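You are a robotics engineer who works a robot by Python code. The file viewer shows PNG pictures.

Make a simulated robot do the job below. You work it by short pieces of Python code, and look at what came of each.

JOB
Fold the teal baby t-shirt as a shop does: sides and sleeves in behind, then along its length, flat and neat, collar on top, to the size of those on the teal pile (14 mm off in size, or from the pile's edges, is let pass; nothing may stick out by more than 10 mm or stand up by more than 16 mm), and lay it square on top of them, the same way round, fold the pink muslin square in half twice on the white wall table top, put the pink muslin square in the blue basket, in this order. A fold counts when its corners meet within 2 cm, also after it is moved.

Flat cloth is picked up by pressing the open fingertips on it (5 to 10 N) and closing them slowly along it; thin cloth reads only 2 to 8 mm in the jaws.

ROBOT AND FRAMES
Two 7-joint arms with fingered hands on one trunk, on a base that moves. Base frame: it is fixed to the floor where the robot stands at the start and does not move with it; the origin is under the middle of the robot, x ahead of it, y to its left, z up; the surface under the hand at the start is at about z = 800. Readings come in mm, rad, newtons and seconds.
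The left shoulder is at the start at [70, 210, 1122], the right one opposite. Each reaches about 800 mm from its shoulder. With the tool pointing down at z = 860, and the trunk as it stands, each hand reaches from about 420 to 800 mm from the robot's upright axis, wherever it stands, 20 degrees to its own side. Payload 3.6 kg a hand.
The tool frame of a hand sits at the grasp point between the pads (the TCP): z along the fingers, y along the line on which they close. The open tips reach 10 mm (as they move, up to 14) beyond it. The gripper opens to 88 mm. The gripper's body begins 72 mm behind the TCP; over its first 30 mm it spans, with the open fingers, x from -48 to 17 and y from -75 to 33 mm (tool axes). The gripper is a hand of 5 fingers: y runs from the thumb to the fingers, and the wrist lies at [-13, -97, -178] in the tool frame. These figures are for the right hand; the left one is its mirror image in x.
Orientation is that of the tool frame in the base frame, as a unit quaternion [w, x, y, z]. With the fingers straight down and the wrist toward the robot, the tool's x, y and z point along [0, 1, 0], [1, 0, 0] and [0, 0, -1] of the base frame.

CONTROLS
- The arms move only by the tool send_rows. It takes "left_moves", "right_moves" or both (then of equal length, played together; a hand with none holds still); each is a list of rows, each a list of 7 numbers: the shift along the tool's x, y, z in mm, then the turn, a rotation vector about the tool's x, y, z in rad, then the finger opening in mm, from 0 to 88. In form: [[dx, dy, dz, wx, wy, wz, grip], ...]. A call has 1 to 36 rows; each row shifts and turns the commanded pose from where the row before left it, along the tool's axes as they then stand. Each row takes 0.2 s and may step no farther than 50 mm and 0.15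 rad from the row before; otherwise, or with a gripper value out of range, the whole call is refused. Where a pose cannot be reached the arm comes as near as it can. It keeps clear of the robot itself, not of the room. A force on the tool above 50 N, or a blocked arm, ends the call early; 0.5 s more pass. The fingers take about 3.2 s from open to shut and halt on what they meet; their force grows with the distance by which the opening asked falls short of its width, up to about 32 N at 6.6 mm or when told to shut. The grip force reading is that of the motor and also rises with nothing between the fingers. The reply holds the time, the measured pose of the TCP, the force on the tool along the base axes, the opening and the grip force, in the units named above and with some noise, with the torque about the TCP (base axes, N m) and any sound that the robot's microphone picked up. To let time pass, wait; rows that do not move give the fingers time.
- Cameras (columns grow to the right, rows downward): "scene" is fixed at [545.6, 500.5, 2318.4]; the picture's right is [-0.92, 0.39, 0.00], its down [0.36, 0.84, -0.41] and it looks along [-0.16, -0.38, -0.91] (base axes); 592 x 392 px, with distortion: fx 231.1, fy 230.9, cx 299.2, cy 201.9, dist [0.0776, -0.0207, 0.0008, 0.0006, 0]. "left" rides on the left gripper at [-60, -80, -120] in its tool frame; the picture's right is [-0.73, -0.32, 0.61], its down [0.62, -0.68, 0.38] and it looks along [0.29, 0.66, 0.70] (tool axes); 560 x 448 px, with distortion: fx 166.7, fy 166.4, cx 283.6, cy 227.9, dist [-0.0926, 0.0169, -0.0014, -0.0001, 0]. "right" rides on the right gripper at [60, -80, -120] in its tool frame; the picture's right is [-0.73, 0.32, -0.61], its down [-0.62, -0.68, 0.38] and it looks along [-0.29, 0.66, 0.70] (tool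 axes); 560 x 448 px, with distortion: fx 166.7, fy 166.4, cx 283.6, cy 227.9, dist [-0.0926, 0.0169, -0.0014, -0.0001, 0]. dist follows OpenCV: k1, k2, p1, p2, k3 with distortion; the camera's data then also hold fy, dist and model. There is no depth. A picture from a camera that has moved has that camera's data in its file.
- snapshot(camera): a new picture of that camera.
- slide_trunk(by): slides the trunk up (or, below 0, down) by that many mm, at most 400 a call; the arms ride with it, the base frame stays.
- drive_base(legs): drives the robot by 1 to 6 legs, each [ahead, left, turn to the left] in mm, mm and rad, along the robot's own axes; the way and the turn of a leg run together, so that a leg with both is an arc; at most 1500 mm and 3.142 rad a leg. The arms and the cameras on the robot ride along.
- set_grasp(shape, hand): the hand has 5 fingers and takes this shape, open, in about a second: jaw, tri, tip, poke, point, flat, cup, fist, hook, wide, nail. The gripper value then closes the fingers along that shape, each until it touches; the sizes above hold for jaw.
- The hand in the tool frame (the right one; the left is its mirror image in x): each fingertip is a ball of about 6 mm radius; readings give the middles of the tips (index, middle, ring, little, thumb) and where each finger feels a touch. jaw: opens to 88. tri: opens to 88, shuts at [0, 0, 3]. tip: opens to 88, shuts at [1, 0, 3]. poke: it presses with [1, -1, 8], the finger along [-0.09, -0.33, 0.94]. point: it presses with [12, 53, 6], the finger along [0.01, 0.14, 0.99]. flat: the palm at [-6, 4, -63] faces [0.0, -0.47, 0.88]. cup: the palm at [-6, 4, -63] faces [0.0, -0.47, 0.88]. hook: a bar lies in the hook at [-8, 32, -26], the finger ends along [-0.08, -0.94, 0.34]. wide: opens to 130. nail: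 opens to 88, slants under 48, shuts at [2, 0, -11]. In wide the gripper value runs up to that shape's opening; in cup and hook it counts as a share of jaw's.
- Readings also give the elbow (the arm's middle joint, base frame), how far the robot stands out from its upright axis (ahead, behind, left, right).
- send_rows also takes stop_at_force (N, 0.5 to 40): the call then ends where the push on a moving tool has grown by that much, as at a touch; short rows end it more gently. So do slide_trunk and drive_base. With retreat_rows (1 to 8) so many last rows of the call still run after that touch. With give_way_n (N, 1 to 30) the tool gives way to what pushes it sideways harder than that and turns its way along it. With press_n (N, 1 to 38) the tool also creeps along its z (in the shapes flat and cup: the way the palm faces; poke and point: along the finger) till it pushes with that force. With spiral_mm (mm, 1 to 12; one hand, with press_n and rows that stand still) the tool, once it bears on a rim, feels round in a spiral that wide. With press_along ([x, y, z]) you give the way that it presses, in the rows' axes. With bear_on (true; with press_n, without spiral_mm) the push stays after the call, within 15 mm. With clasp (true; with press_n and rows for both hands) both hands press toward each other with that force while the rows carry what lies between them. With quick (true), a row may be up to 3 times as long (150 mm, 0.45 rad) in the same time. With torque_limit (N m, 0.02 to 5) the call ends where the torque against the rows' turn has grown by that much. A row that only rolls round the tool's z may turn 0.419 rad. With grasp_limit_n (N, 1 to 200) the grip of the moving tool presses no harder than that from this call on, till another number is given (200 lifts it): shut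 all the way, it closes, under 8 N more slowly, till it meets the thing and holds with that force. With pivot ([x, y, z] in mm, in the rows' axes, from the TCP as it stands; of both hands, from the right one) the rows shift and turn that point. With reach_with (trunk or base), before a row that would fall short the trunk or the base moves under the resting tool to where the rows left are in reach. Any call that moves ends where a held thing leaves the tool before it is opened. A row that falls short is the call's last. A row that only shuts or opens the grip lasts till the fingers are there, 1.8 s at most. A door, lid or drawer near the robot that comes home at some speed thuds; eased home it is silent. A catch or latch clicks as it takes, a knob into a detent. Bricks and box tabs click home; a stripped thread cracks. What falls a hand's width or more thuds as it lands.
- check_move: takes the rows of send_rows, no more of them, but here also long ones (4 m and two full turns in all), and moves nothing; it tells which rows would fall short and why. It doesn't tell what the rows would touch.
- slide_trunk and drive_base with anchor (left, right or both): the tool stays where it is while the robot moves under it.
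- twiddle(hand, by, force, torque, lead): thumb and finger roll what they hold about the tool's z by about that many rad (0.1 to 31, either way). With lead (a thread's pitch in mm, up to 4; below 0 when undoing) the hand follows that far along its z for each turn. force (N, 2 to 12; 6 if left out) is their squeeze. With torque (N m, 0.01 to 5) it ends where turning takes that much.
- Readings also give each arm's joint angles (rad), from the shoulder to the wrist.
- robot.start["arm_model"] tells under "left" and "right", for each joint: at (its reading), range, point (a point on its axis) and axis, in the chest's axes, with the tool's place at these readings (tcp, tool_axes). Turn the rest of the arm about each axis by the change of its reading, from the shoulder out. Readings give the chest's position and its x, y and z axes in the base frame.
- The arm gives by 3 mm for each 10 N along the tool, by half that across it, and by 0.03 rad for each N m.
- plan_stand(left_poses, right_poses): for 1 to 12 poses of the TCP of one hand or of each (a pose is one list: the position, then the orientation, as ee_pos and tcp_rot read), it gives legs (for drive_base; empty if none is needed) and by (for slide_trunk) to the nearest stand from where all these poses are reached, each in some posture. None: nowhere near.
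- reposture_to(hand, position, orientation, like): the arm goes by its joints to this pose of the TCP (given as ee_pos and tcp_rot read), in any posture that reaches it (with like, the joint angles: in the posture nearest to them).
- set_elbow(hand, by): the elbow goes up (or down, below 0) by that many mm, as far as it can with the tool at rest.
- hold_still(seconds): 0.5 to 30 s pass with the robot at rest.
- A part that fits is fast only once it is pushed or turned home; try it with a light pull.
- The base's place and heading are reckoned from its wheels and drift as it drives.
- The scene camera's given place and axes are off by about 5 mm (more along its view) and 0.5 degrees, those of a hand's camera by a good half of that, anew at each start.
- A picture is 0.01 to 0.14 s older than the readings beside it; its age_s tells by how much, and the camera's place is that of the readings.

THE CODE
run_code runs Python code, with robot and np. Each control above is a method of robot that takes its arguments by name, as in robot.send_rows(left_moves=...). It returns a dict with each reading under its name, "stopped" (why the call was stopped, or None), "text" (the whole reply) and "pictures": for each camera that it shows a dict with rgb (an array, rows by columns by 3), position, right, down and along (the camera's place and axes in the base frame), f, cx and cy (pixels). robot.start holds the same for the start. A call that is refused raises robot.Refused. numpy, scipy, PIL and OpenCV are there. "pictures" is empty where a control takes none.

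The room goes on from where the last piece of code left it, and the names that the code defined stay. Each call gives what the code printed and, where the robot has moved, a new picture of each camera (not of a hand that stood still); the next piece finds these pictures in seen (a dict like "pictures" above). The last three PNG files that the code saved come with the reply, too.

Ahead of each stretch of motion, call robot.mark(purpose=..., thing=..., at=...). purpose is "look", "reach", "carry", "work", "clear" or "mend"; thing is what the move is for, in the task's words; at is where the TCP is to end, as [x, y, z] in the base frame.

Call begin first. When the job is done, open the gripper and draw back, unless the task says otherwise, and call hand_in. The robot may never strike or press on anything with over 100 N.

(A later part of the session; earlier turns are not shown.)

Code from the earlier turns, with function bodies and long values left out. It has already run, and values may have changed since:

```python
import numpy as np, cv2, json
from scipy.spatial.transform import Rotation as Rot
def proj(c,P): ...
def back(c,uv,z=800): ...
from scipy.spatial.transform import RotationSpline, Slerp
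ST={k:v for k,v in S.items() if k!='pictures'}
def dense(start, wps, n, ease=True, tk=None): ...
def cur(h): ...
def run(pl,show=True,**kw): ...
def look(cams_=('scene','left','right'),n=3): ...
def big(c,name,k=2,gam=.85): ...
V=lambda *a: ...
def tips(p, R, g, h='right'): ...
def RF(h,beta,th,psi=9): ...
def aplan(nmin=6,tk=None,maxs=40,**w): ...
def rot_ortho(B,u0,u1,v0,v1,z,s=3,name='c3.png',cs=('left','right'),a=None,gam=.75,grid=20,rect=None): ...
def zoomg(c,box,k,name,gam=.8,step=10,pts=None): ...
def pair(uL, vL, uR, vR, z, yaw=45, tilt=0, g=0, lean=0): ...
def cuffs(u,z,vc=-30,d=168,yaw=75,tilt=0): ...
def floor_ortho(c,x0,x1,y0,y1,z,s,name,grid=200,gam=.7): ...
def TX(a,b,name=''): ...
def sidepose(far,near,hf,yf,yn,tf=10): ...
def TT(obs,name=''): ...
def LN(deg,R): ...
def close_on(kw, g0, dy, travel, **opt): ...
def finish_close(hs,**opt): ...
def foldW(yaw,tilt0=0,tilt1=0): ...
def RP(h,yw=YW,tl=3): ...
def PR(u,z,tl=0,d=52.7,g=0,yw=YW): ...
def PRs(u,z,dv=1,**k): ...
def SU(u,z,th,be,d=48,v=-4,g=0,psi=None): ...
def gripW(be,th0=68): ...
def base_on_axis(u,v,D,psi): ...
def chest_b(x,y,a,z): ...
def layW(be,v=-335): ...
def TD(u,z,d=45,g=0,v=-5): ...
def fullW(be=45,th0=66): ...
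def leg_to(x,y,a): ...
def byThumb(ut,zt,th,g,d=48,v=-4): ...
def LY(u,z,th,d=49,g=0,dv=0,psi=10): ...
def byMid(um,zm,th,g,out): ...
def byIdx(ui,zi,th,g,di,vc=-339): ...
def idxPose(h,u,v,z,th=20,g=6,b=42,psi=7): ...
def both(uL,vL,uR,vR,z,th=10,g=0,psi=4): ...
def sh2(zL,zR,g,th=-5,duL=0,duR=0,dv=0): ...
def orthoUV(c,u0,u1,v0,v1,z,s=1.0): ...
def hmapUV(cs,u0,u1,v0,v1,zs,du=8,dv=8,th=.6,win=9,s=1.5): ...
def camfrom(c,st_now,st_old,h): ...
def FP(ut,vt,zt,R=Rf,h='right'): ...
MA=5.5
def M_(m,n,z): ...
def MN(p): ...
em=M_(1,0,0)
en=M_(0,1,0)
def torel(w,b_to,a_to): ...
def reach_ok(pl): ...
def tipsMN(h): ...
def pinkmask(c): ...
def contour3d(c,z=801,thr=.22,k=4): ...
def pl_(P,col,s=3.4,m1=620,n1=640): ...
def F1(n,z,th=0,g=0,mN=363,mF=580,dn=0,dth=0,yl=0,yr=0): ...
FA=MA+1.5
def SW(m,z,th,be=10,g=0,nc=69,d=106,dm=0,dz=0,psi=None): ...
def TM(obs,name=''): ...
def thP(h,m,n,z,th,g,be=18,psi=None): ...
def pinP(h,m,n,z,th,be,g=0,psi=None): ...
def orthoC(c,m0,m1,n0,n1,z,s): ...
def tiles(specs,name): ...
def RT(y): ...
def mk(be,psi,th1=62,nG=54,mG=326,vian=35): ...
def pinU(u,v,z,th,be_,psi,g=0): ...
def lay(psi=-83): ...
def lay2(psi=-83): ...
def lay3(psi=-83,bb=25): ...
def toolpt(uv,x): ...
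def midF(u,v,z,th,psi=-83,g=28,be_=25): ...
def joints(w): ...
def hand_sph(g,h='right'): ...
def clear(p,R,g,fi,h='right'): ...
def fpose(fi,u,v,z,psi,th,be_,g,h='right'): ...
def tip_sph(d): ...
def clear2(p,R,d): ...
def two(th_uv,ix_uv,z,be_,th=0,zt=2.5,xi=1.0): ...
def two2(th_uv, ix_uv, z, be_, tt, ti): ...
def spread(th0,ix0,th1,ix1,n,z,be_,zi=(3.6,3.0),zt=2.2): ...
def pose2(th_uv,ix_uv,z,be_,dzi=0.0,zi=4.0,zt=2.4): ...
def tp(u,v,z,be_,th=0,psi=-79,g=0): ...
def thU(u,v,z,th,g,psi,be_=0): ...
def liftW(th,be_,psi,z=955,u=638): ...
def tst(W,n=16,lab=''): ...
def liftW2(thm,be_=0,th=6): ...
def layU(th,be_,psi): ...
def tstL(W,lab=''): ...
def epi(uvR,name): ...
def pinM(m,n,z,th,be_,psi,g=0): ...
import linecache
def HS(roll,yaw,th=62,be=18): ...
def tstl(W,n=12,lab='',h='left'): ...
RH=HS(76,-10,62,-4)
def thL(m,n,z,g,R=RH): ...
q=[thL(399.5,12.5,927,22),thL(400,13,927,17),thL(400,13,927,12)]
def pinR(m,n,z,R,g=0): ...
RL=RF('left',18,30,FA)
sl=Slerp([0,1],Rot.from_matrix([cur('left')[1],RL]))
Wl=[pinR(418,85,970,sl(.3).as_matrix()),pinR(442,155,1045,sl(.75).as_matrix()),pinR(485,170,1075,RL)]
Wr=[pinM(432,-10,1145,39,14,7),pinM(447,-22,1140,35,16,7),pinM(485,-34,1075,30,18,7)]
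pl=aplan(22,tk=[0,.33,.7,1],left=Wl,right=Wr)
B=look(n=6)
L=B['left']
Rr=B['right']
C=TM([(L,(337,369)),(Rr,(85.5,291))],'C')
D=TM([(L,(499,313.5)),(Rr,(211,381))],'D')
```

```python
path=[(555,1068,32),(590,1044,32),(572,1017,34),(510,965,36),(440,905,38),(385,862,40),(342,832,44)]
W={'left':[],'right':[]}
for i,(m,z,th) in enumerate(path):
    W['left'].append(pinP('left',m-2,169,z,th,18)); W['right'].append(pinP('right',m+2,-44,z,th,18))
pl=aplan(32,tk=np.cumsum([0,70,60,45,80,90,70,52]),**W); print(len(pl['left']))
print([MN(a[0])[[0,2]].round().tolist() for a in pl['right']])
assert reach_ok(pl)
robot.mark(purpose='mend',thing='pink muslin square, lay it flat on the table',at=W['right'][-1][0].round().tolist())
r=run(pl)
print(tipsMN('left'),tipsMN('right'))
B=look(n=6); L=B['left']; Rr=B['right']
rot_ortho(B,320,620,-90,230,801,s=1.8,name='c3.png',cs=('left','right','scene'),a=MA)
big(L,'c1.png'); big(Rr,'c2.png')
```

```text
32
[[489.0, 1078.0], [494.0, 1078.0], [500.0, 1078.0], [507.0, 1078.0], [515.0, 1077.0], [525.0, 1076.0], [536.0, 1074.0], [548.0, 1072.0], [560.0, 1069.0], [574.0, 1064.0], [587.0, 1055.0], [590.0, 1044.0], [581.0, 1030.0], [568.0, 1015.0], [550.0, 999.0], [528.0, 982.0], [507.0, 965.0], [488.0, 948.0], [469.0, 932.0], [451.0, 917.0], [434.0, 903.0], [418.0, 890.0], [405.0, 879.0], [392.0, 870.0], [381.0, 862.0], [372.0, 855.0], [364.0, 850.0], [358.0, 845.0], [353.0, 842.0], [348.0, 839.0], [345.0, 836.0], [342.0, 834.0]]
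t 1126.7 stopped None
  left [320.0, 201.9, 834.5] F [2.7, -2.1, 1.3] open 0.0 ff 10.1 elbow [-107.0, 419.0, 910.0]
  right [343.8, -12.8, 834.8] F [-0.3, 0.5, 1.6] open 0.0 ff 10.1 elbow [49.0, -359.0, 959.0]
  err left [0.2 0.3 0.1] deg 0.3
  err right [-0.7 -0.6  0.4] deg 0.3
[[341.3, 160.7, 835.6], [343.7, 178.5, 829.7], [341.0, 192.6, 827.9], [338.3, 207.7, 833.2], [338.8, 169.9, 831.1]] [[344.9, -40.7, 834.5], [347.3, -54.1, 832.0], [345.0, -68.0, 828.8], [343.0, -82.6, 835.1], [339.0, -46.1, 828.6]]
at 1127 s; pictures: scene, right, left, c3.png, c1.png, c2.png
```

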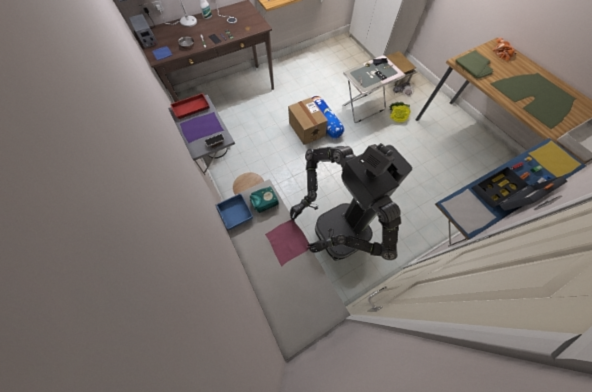

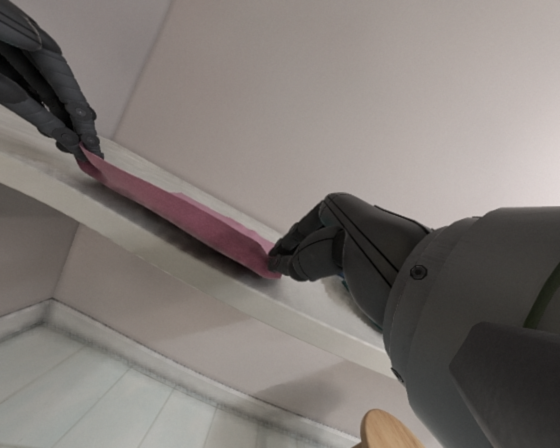

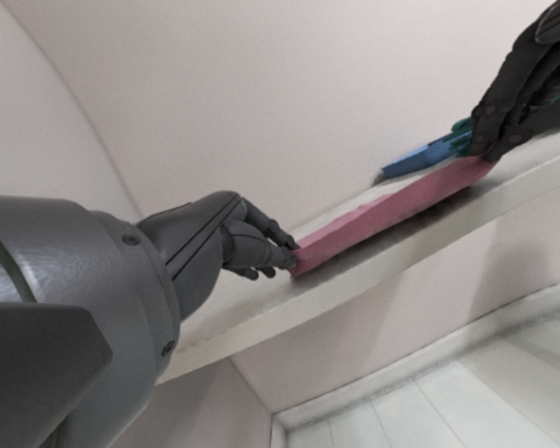

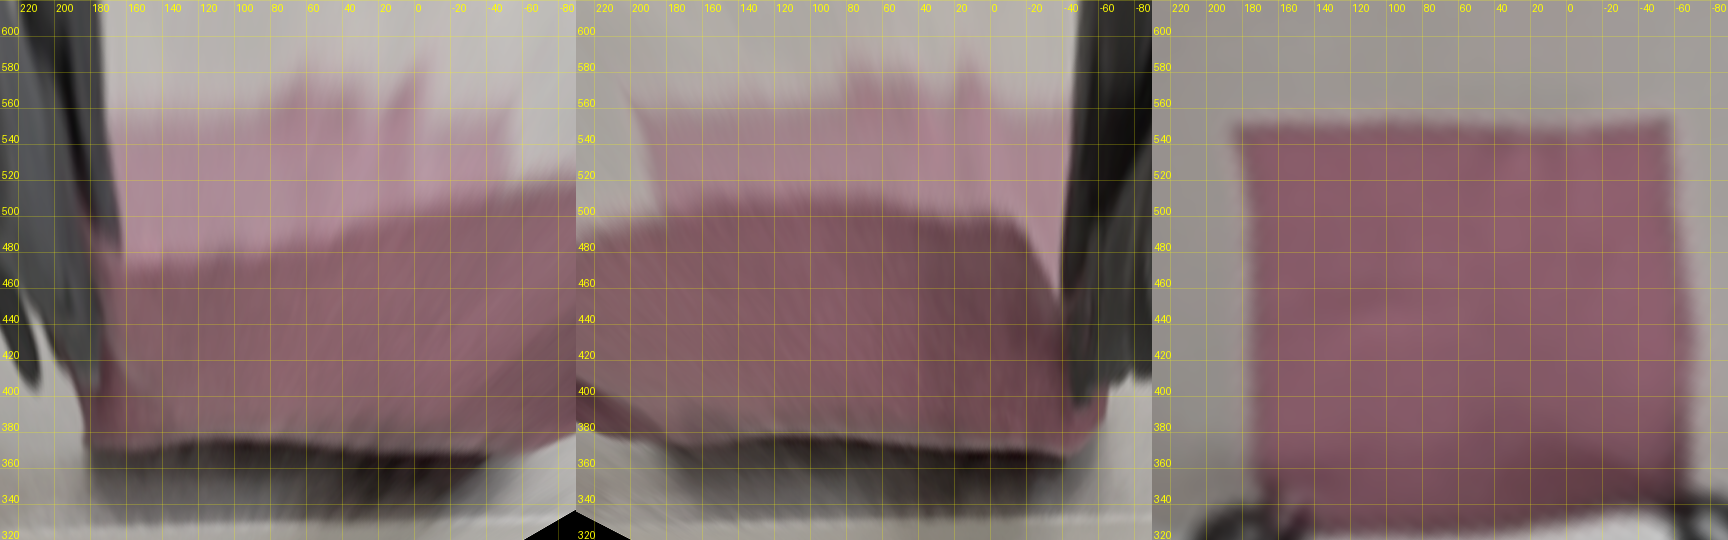

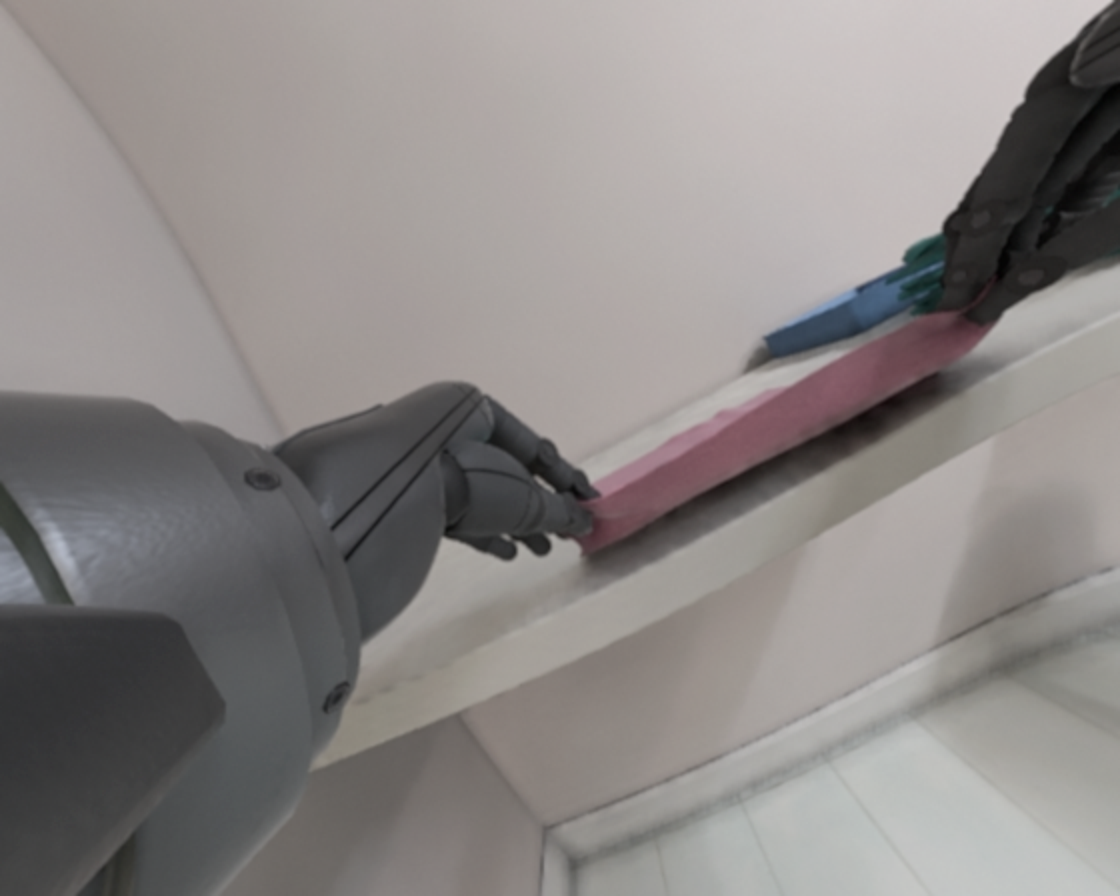

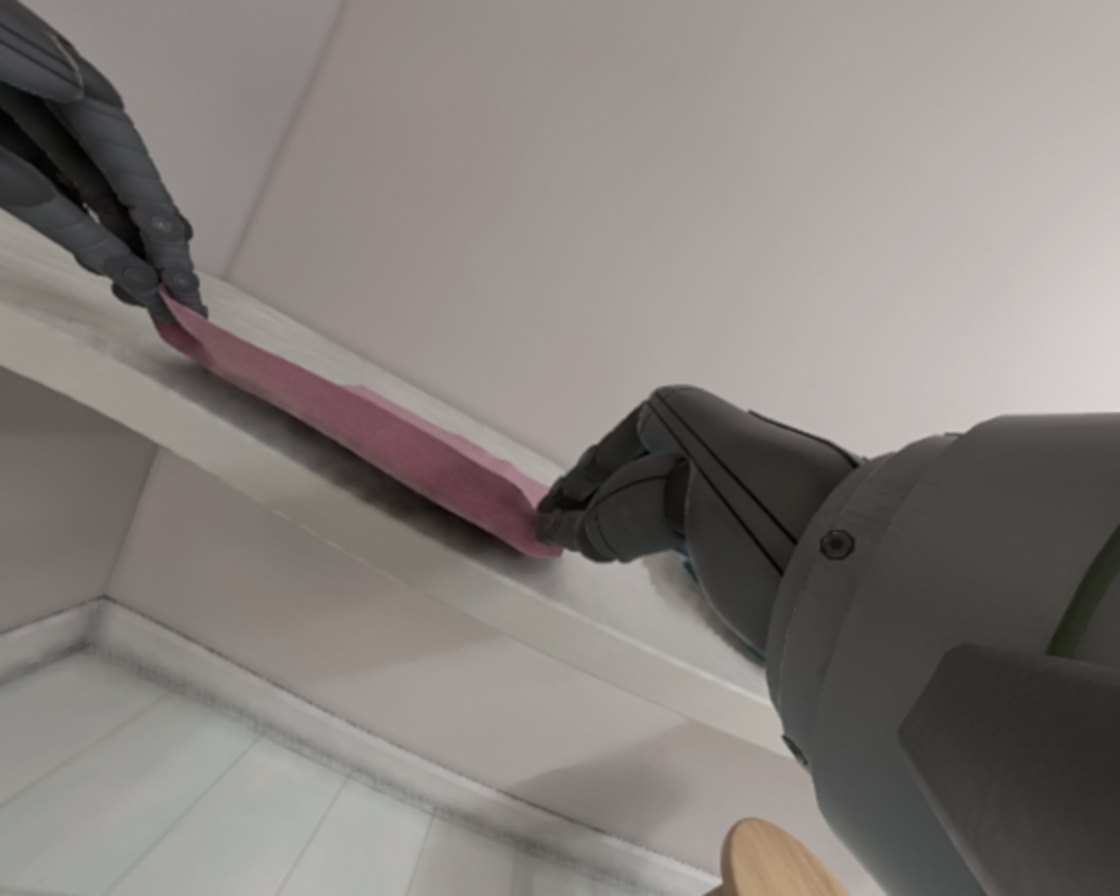

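```python
path=[(362,860,28,18),(402,886,10,16),(444,891,0,14),(489,867,-8,12),(521,839,-13,12),(533,824,-15,12)]
W={'left':[],'right':[]}
for i,(m,z,th,be) in enumerate(path):
    f=(i+1)/len(path); dm=2
    W['left'].append(pinP('left',m-dm,169+1.5*f,z,th,be,psi=FA-1.5*f)); W['right'].append(pinP('right',m+dm,-44+1.5*f,z,th,be,psi=FA-1.5*f))
pl=aplan(24,**W); print(len(pl['left']))
assert reach_ok(pl)
robot.mark(purpose='work',thing='pink muslin square, first fold',at=W['right'][-1][0].round().tolist())
r=run(pl)
print(tipsMN('left'),tipsMN('right'))
B=look(n=6); L=B['left']; Rr=B['right']
rot_ortho(B,380,620,-90,230,801,s=1.8,name='c3.png',cs=('left','right','scene'),a=MA)
big(L,'c1.png'); big(Rr,'c2.png')
```

```text
24
t 1132.9 stopped None
  left [512.8, 220.4, 827.7] F [0.8, -1.2, -0.4] open 0.0 ff 10.4 elbow [170.0, 335.0, 1034.0]
  right [538.4, 7.8, 827.3] F [-0.1, 1.0, 0.9] open 0.0 ff 9.5 elbow [237.0, -192.0, 1052.0]
  err left [-0.2 -1.   0.4] deg 0.5
  err right [ 0.8 -0.5 -0. ] deg 0.5
[[533.9, 160.7, 824.6], [530.8, 179.0, 820.9], [528.5, 193.1, 823.3], [532.2, 207.6, 829.5], [531.0, 170.4, 825.4]] [[539.4, -39.2, 822.7], [538.2, -52.0, 819.6], [534.0, -66.9, 823.6], [538.5, -80.6, 830.4], [532.6, -42.6, 825.5]]
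at 1133 s; pictures: scene, right, left, c3.png, c1.png, c2.png
```

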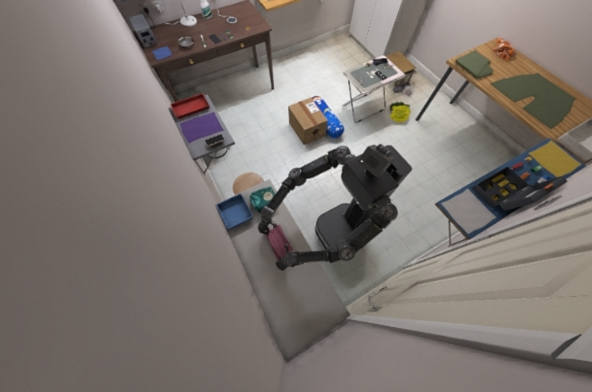

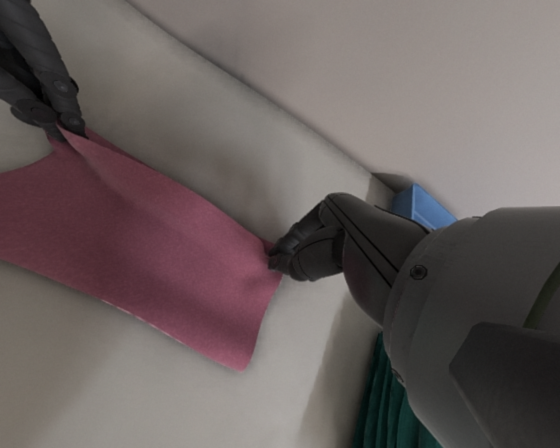

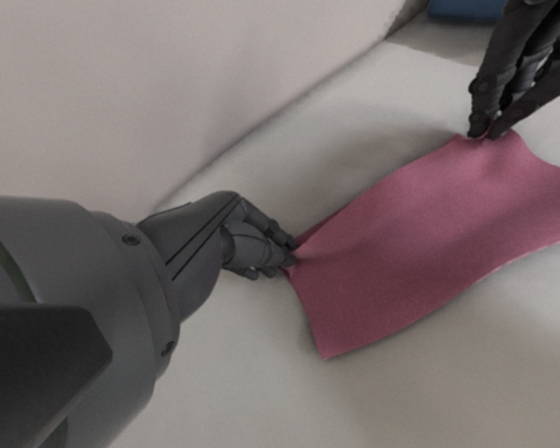

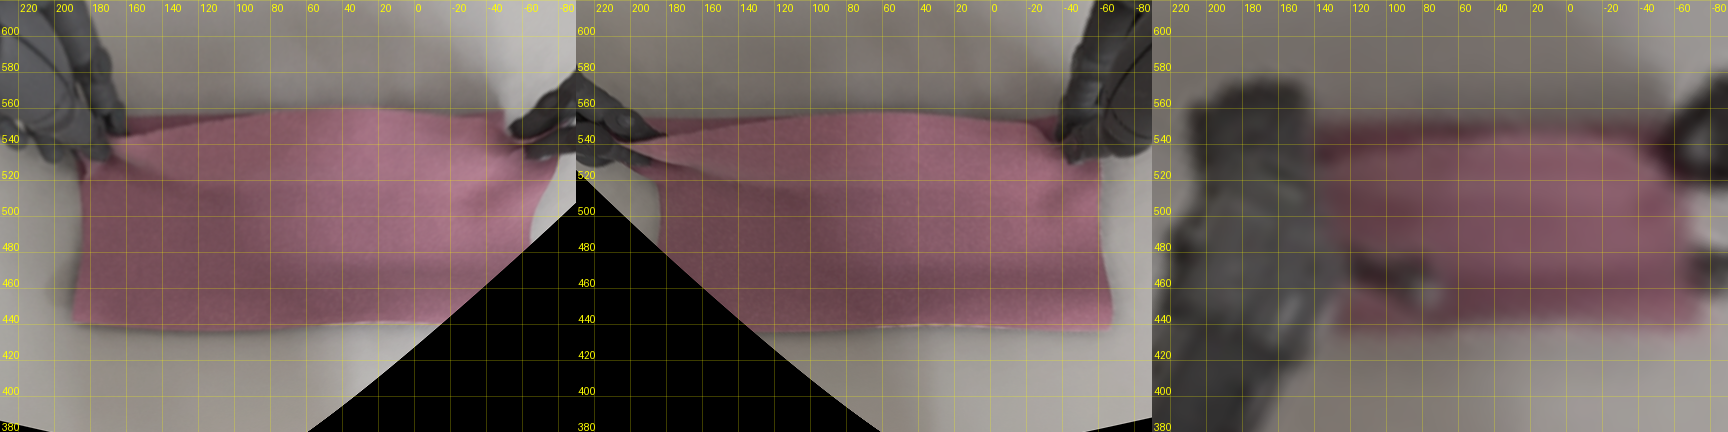

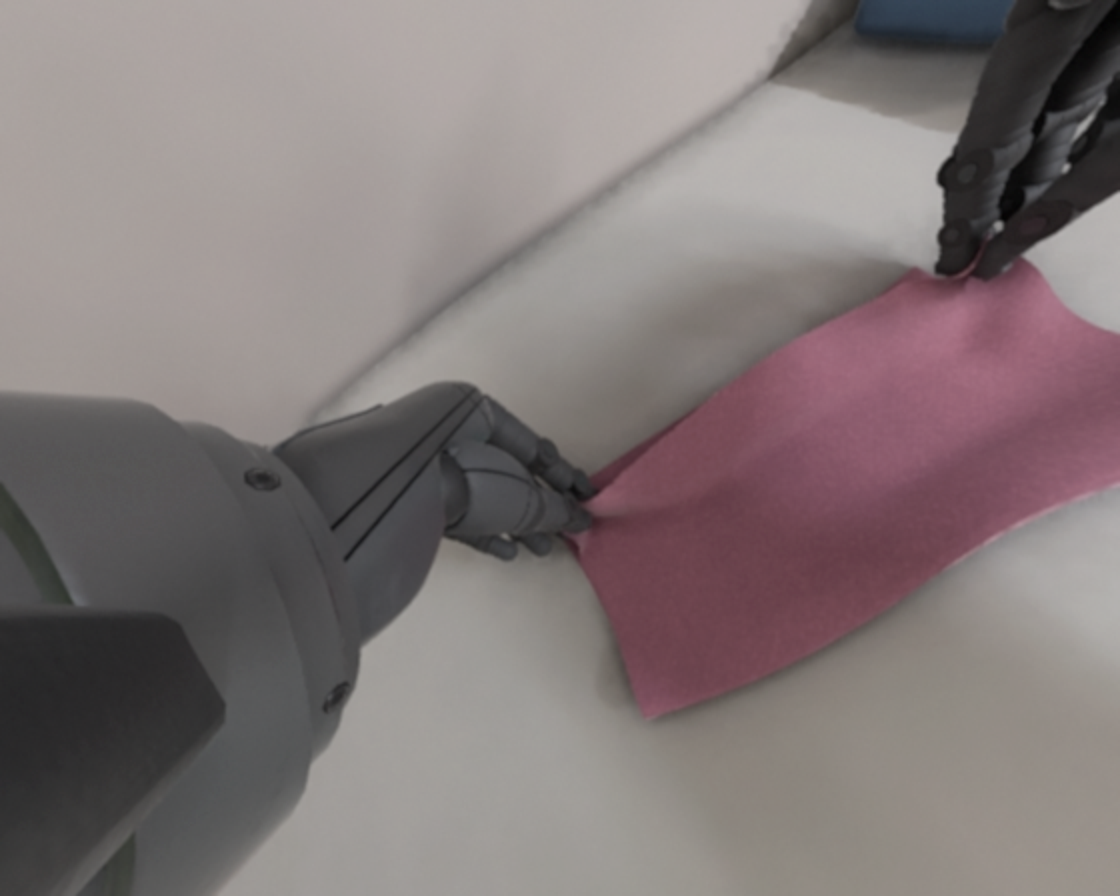

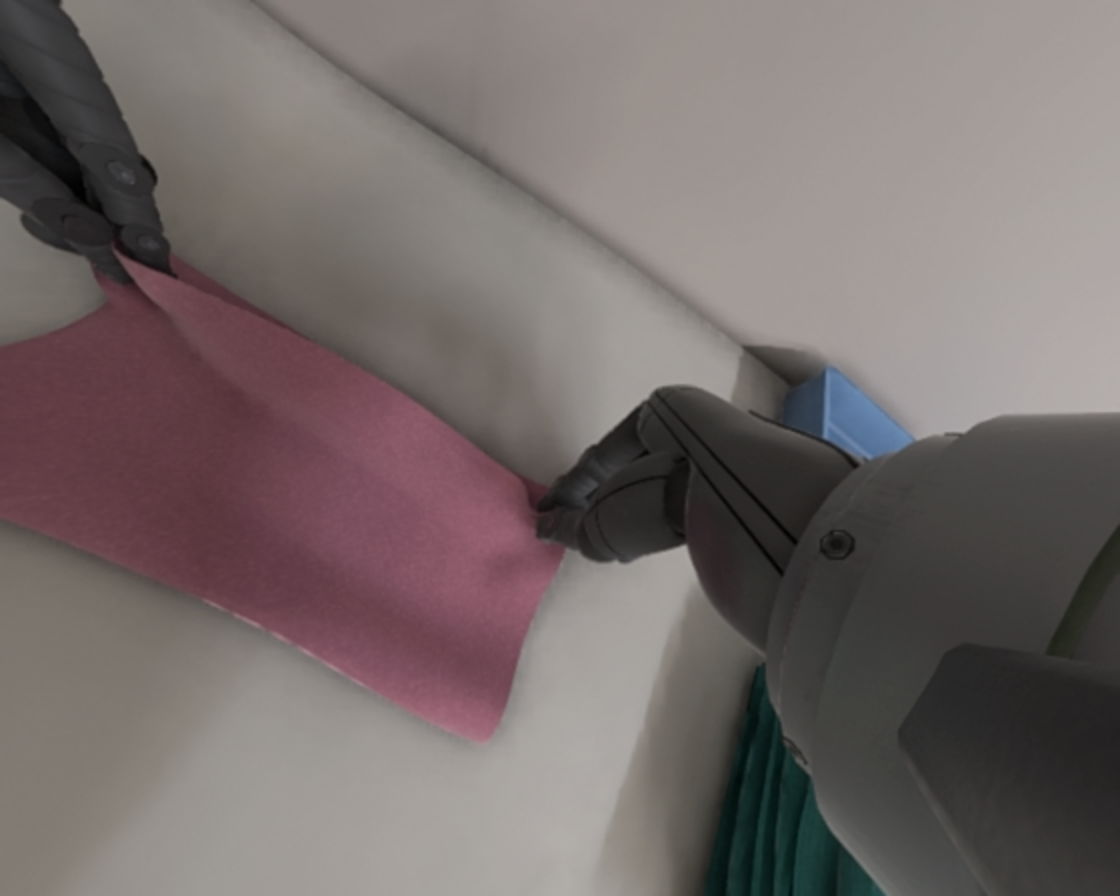

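```python
pl={}
for h in ['left','right']:
    p,R,_=cur(h)
    dn=3.5 if h=='left' else 2.5
    a=p-em*2-V(0,0,4)+en*dn; b=p-em*1.5-V(0,0,9 if h=='left' else 8.5)+en*dn
    q=[(p+(a-p)*.5,R,0),(a,R,0),(0.5*(a+b),R,0),(b,R,0)]
    for k in range(5): q.append((b+em*min(12,3.2*k)+V(0,0,.9*k),R,24))
    last=q[-1]
    R2=RF(h,12,0,FA)
    out=en*(4 if h=='left' else -6)
    q+=dense(last,[(last[0]+em*16+V(0,0,3)+out*.6,R,24),(last[0]+em*26+V(0,0,22)+out,R,24),(last[0]+em*5+V(0,0,75)+out,R2,24)],12,True,None)
    pl[h]=q
assert reach_ok(pl)
print([round(float(tips(*x)[:,2].min()),1) for x in pl['right']])
robot.mark(purpose='clear',thing='pink muslin square',at=pl['right'][-1][0].round().tolist())
r=run(pl)
B=look(n=6); L=B['left']; Rr=B['right']
rot_ortho(B,400,590,-90,230,803,s=2,name='c3.png',cs=('left','right','scene'),a=MA)
big(L,'c1.png'); big(Rr,'c2.png')
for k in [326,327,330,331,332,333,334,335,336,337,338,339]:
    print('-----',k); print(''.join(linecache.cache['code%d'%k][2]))
```

```text
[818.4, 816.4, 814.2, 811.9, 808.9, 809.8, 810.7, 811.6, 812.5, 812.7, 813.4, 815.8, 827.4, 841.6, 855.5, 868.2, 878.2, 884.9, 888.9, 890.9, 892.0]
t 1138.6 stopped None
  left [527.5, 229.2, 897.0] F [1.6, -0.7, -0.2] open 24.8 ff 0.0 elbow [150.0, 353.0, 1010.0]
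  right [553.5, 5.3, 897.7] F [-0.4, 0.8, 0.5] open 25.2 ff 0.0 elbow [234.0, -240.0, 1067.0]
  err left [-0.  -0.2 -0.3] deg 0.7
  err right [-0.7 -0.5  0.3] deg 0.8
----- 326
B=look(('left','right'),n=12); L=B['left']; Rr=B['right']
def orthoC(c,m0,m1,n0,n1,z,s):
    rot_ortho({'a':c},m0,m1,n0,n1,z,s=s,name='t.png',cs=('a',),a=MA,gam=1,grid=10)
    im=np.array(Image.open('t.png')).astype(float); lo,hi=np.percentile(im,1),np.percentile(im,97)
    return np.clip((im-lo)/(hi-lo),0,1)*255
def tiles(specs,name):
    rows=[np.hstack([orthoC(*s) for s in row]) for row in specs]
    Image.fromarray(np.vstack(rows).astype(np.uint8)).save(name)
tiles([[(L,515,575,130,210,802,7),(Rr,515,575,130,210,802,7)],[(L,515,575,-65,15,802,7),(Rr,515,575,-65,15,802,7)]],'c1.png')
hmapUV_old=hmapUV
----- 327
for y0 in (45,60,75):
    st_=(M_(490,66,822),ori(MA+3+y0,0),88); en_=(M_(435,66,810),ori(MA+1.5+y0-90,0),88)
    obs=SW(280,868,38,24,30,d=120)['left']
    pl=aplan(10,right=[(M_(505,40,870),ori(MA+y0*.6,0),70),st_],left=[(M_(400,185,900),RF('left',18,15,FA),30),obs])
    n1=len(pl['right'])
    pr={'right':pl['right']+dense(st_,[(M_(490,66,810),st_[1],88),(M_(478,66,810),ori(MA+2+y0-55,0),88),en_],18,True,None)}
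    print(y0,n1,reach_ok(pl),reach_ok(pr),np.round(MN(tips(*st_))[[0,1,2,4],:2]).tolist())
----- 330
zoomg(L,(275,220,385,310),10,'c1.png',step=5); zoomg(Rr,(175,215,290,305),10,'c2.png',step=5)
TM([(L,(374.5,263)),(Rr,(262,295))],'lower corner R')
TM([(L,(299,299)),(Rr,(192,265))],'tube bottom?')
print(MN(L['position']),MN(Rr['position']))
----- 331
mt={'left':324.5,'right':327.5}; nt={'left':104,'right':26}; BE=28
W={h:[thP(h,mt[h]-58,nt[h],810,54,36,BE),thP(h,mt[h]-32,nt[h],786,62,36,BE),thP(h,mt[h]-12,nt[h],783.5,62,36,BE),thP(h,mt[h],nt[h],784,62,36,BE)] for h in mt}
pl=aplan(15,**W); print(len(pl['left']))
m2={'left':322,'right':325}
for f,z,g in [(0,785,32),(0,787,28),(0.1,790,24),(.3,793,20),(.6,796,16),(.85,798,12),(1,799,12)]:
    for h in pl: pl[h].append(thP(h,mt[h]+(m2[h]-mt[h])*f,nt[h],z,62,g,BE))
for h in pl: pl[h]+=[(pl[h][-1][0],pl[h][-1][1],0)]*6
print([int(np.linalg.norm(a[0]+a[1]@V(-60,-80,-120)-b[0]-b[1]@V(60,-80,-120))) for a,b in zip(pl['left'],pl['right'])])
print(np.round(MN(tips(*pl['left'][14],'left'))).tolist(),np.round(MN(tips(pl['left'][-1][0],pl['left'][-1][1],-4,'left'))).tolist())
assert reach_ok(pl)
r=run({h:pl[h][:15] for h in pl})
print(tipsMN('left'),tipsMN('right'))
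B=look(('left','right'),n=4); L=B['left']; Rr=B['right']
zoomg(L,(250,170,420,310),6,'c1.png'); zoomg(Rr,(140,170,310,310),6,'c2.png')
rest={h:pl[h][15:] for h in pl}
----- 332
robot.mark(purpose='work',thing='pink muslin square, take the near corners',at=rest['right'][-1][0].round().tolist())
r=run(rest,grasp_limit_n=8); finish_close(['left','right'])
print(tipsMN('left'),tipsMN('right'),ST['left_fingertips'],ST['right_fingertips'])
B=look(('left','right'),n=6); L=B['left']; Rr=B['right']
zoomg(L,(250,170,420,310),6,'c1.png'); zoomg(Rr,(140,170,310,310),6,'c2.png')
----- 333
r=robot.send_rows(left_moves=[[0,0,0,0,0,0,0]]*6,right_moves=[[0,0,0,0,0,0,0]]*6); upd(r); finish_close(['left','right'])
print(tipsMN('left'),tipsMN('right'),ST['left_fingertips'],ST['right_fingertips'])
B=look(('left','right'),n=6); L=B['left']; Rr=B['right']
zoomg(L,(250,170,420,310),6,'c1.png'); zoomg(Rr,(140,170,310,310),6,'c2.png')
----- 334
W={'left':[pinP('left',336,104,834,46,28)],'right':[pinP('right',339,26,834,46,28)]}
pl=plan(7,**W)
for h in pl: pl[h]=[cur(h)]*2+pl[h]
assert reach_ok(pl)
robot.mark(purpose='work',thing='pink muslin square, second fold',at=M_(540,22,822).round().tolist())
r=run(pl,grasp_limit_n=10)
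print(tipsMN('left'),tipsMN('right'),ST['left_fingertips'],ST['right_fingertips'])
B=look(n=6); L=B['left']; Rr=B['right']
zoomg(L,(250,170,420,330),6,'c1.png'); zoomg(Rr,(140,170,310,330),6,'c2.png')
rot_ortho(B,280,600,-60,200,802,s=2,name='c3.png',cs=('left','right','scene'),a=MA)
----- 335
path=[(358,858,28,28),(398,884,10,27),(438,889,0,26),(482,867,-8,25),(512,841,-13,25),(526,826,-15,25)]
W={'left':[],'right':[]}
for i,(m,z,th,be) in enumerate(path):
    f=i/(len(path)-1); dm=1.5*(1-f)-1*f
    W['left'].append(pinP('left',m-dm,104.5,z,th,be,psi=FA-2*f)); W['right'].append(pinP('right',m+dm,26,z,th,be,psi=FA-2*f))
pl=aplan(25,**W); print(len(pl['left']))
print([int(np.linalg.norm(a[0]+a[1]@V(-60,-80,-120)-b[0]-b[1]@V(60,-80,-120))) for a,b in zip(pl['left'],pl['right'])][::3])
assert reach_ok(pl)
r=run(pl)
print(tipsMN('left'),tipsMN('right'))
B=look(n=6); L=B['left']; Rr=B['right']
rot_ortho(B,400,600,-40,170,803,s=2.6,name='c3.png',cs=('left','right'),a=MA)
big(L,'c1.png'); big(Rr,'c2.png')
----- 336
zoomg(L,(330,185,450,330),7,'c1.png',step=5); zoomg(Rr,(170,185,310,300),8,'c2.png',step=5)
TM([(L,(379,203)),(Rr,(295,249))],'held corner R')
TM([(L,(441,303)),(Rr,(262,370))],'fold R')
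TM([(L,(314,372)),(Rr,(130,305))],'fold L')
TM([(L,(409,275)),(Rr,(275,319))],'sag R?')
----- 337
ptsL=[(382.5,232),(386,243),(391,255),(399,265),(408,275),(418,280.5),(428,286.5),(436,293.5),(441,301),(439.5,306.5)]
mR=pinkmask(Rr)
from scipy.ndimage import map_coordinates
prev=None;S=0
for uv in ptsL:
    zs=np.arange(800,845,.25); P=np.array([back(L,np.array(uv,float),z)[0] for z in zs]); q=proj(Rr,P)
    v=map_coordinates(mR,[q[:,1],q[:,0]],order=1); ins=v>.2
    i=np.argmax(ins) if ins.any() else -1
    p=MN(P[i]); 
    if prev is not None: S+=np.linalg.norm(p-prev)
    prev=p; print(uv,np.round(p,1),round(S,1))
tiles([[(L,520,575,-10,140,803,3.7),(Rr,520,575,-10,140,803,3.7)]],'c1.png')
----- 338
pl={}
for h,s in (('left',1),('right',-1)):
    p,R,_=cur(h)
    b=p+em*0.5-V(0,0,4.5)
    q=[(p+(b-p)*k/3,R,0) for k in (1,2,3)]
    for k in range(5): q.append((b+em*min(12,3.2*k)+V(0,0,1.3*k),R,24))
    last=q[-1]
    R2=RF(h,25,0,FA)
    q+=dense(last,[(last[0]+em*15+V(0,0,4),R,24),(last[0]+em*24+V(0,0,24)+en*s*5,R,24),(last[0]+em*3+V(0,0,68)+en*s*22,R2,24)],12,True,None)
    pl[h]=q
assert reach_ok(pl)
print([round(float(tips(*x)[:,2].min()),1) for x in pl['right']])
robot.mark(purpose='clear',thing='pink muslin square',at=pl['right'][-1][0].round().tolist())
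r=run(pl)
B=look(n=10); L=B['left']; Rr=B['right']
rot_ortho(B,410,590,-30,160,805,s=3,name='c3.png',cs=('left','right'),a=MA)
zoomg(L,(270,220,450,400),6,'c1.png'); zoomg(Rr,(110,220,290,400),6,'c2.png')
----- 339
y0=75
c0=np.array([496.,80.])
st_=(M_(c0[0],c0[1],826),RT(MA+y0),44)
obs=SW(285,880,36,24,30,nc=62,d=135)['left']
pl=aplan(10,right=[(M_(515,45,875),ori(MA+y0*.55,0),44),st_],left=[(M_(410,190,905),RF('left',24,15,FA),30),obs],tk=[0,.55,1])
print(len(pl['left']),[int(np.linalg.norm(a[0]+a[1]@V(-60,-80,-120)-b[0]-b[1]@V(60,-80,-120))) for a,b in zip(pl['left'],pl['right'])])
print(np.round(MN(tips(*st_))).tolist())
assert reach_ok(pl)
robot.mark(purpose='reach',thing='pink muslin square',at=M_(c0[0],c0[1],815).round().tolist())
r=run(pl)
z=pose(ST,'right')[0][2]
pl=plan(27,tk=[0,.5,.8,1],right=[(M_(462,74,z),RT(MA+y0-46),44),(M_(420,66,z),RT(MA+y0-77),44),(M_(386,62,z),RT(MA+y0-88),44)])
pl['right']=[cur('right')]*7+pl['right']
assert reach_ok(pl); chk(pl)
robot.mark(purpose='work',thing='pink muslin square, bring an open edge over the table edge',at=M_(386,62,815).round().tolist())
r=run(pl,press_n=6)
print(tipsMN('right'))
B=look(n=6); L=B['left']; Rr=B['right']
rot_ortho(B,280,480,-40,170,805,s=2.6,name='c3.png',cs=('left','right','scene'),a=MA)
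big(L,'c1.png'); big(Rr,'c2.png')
at 1139 s; pictures: scene, right, left, c3.png, c1.png, c2.png
```

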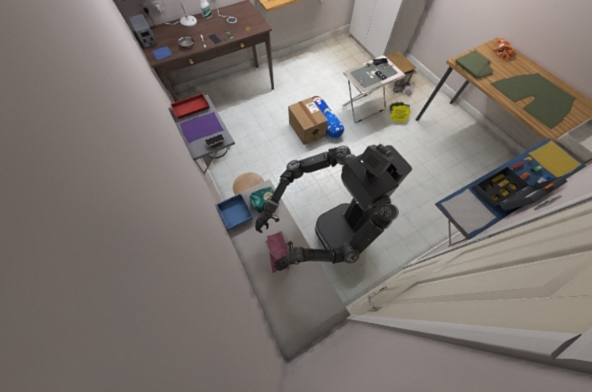

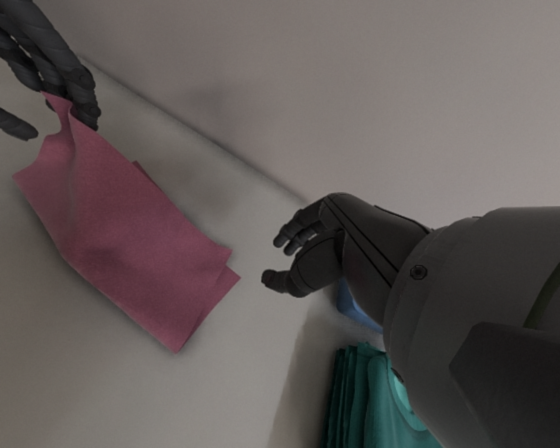

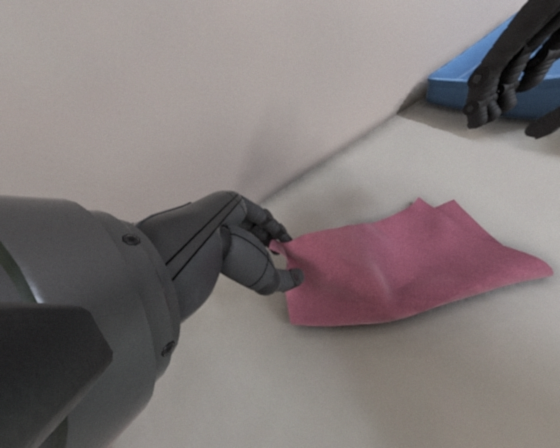

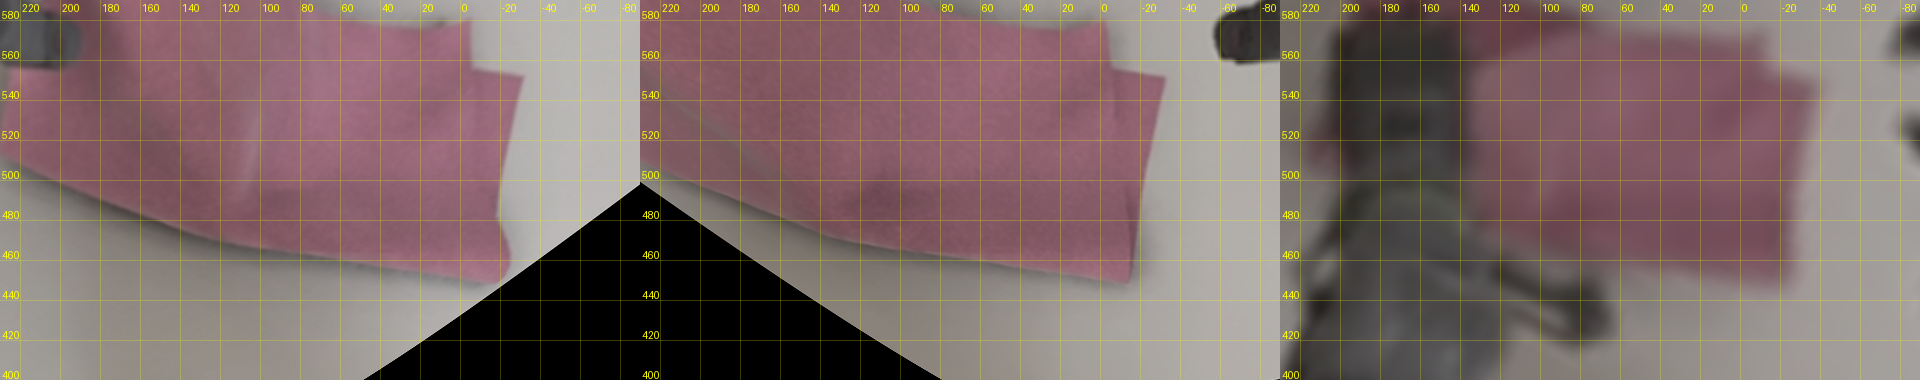

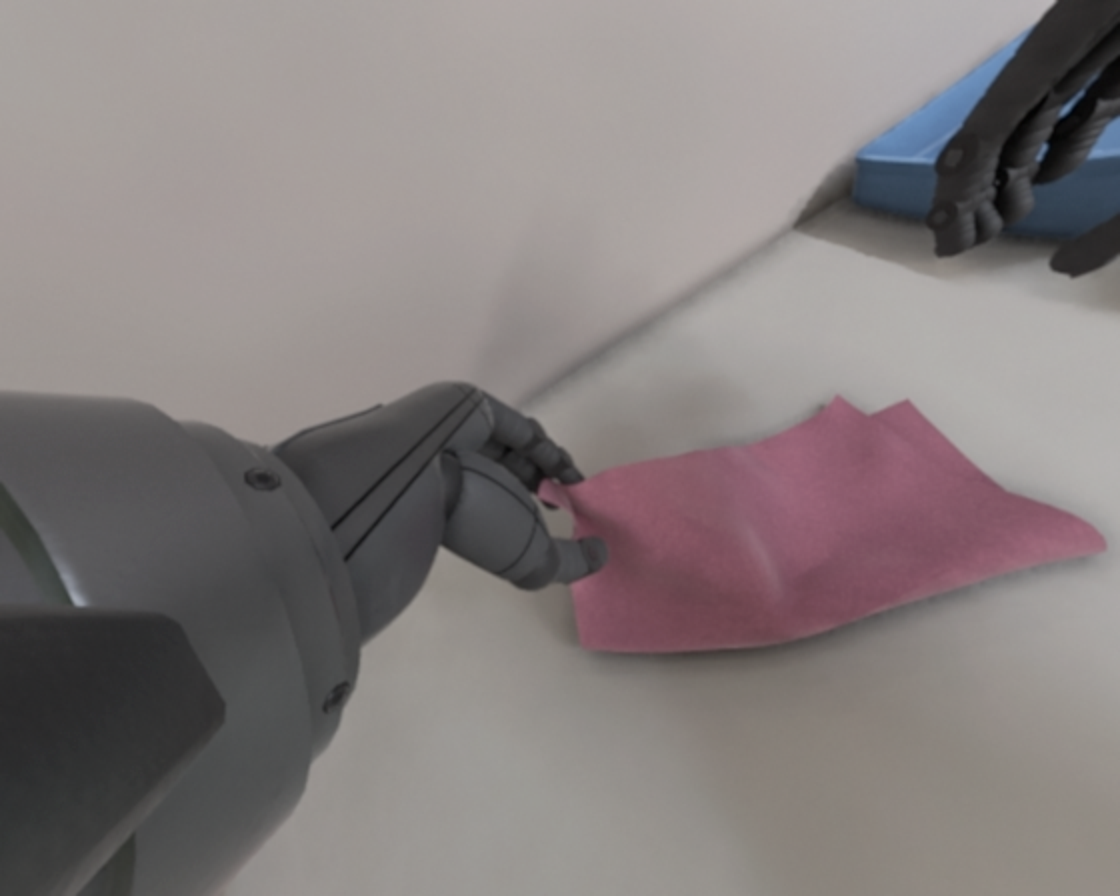

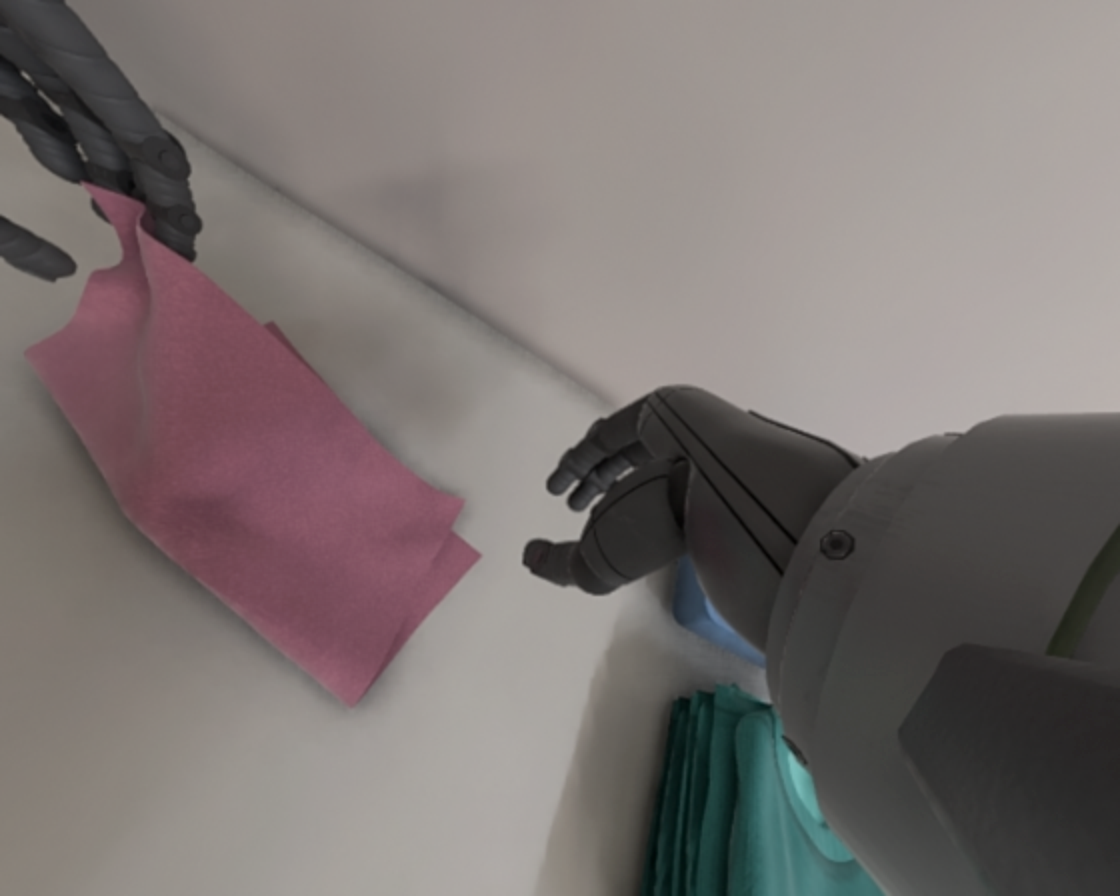

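```python
print(tipsMN('left'), ST['left_fingertips'])
zoomg(Rr,(20,70,120,170),10,'c1.png',gam=.6); zoomg(L,(250,210,330,290),10,'c2.png',gam=.6)
TM([(L,(419,197.5)),(Rr,(232,249.5))],'A'); TM([(L,(453.5,199.5)),(Rr,(240.5,277.5))],'D'); TM([(L,(292,324)),(Rr,(12.5,176.5))],'foldL');TM([(L,(553,272)),(Rr,(176,353))],'foldR')
from scipy.ndimage import map_coordinates
mL=pinkmask(L)
for uv in [(222,246),(210,239),(198,228),(186,218),(174,206),(160,190),(146,176),(130,160),(115,146),(100,134)]:
    zs=np.arange(798,900,.5); P=np.array([back(Rr,np.array(uv,float),z)[0] for z in zs]); q=proj(L,P)
    v=map_coordinates(mL,[q[:,1],q[:,0]],order=1); ins=v>.3
    i=np.argmax(ins) if ins.any() else -1
    j=len(ins)-1-np.argmax(ins[::-1])
    print(uv,MN(P[i]).round(0),MN(P[j]).round(0))
zoomg(L,(280,180,470,290),6,'c3.png')
```

```text
[[565.5, 172.6, 893.6], [564.9, 186.1, 891.7], [564.3, 200.8, 891.9], [566.1, 215.0, 898.9], [527.9, 177.1, 894.7]] [[-4.6, 18.4, 4.3], [9.0, 18.1, 3.3], [23.4, 17.8, 0.1], [35.8, 19.8, -9.7], [0.4, -19.1, 2.4]]
A [577.4  -2.6 806.9] [[-0.2, -0.2], [-0.1, 0.2]]
D [551.8 -33.1 800.9] [[0.1, 0.1], [0.1, -0.1]]
foldL [510.6 223.8 817.9] [[-0.3, -0.8], [-1.5, 0.5]]
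foldR [449.9 -14.4 810.8] [[0.5, 0.2], [0.2, -0.3]]
(222, 246) [572.  11. 812.] [567.   9. 824.]
(210, 239) [578.  32. 798.] [557.  23. 844.]
(198, 228) [534.  24. 900.] [534.  24. 900.]
(186, 218) [586.  79. 798.] [581.  74. 808.]
(174, 206) [592. 104. 798.] [575.  88. 830.]
(160, 190) [601. 137. 798.] [576. 107. 844.]
(146, 176) [608. 170. 798.] [575. 124. 855.]
(130, 160) [614. 205. 802.] [572. 138. 870.]
(115, 146) [599. 202. 835.] [568. 149. 882.]
(100, 134) [586. 199. 859.] [564. 158. 891.]
at 1139 s; pictures: c1.png, c2.png, c3.png
```

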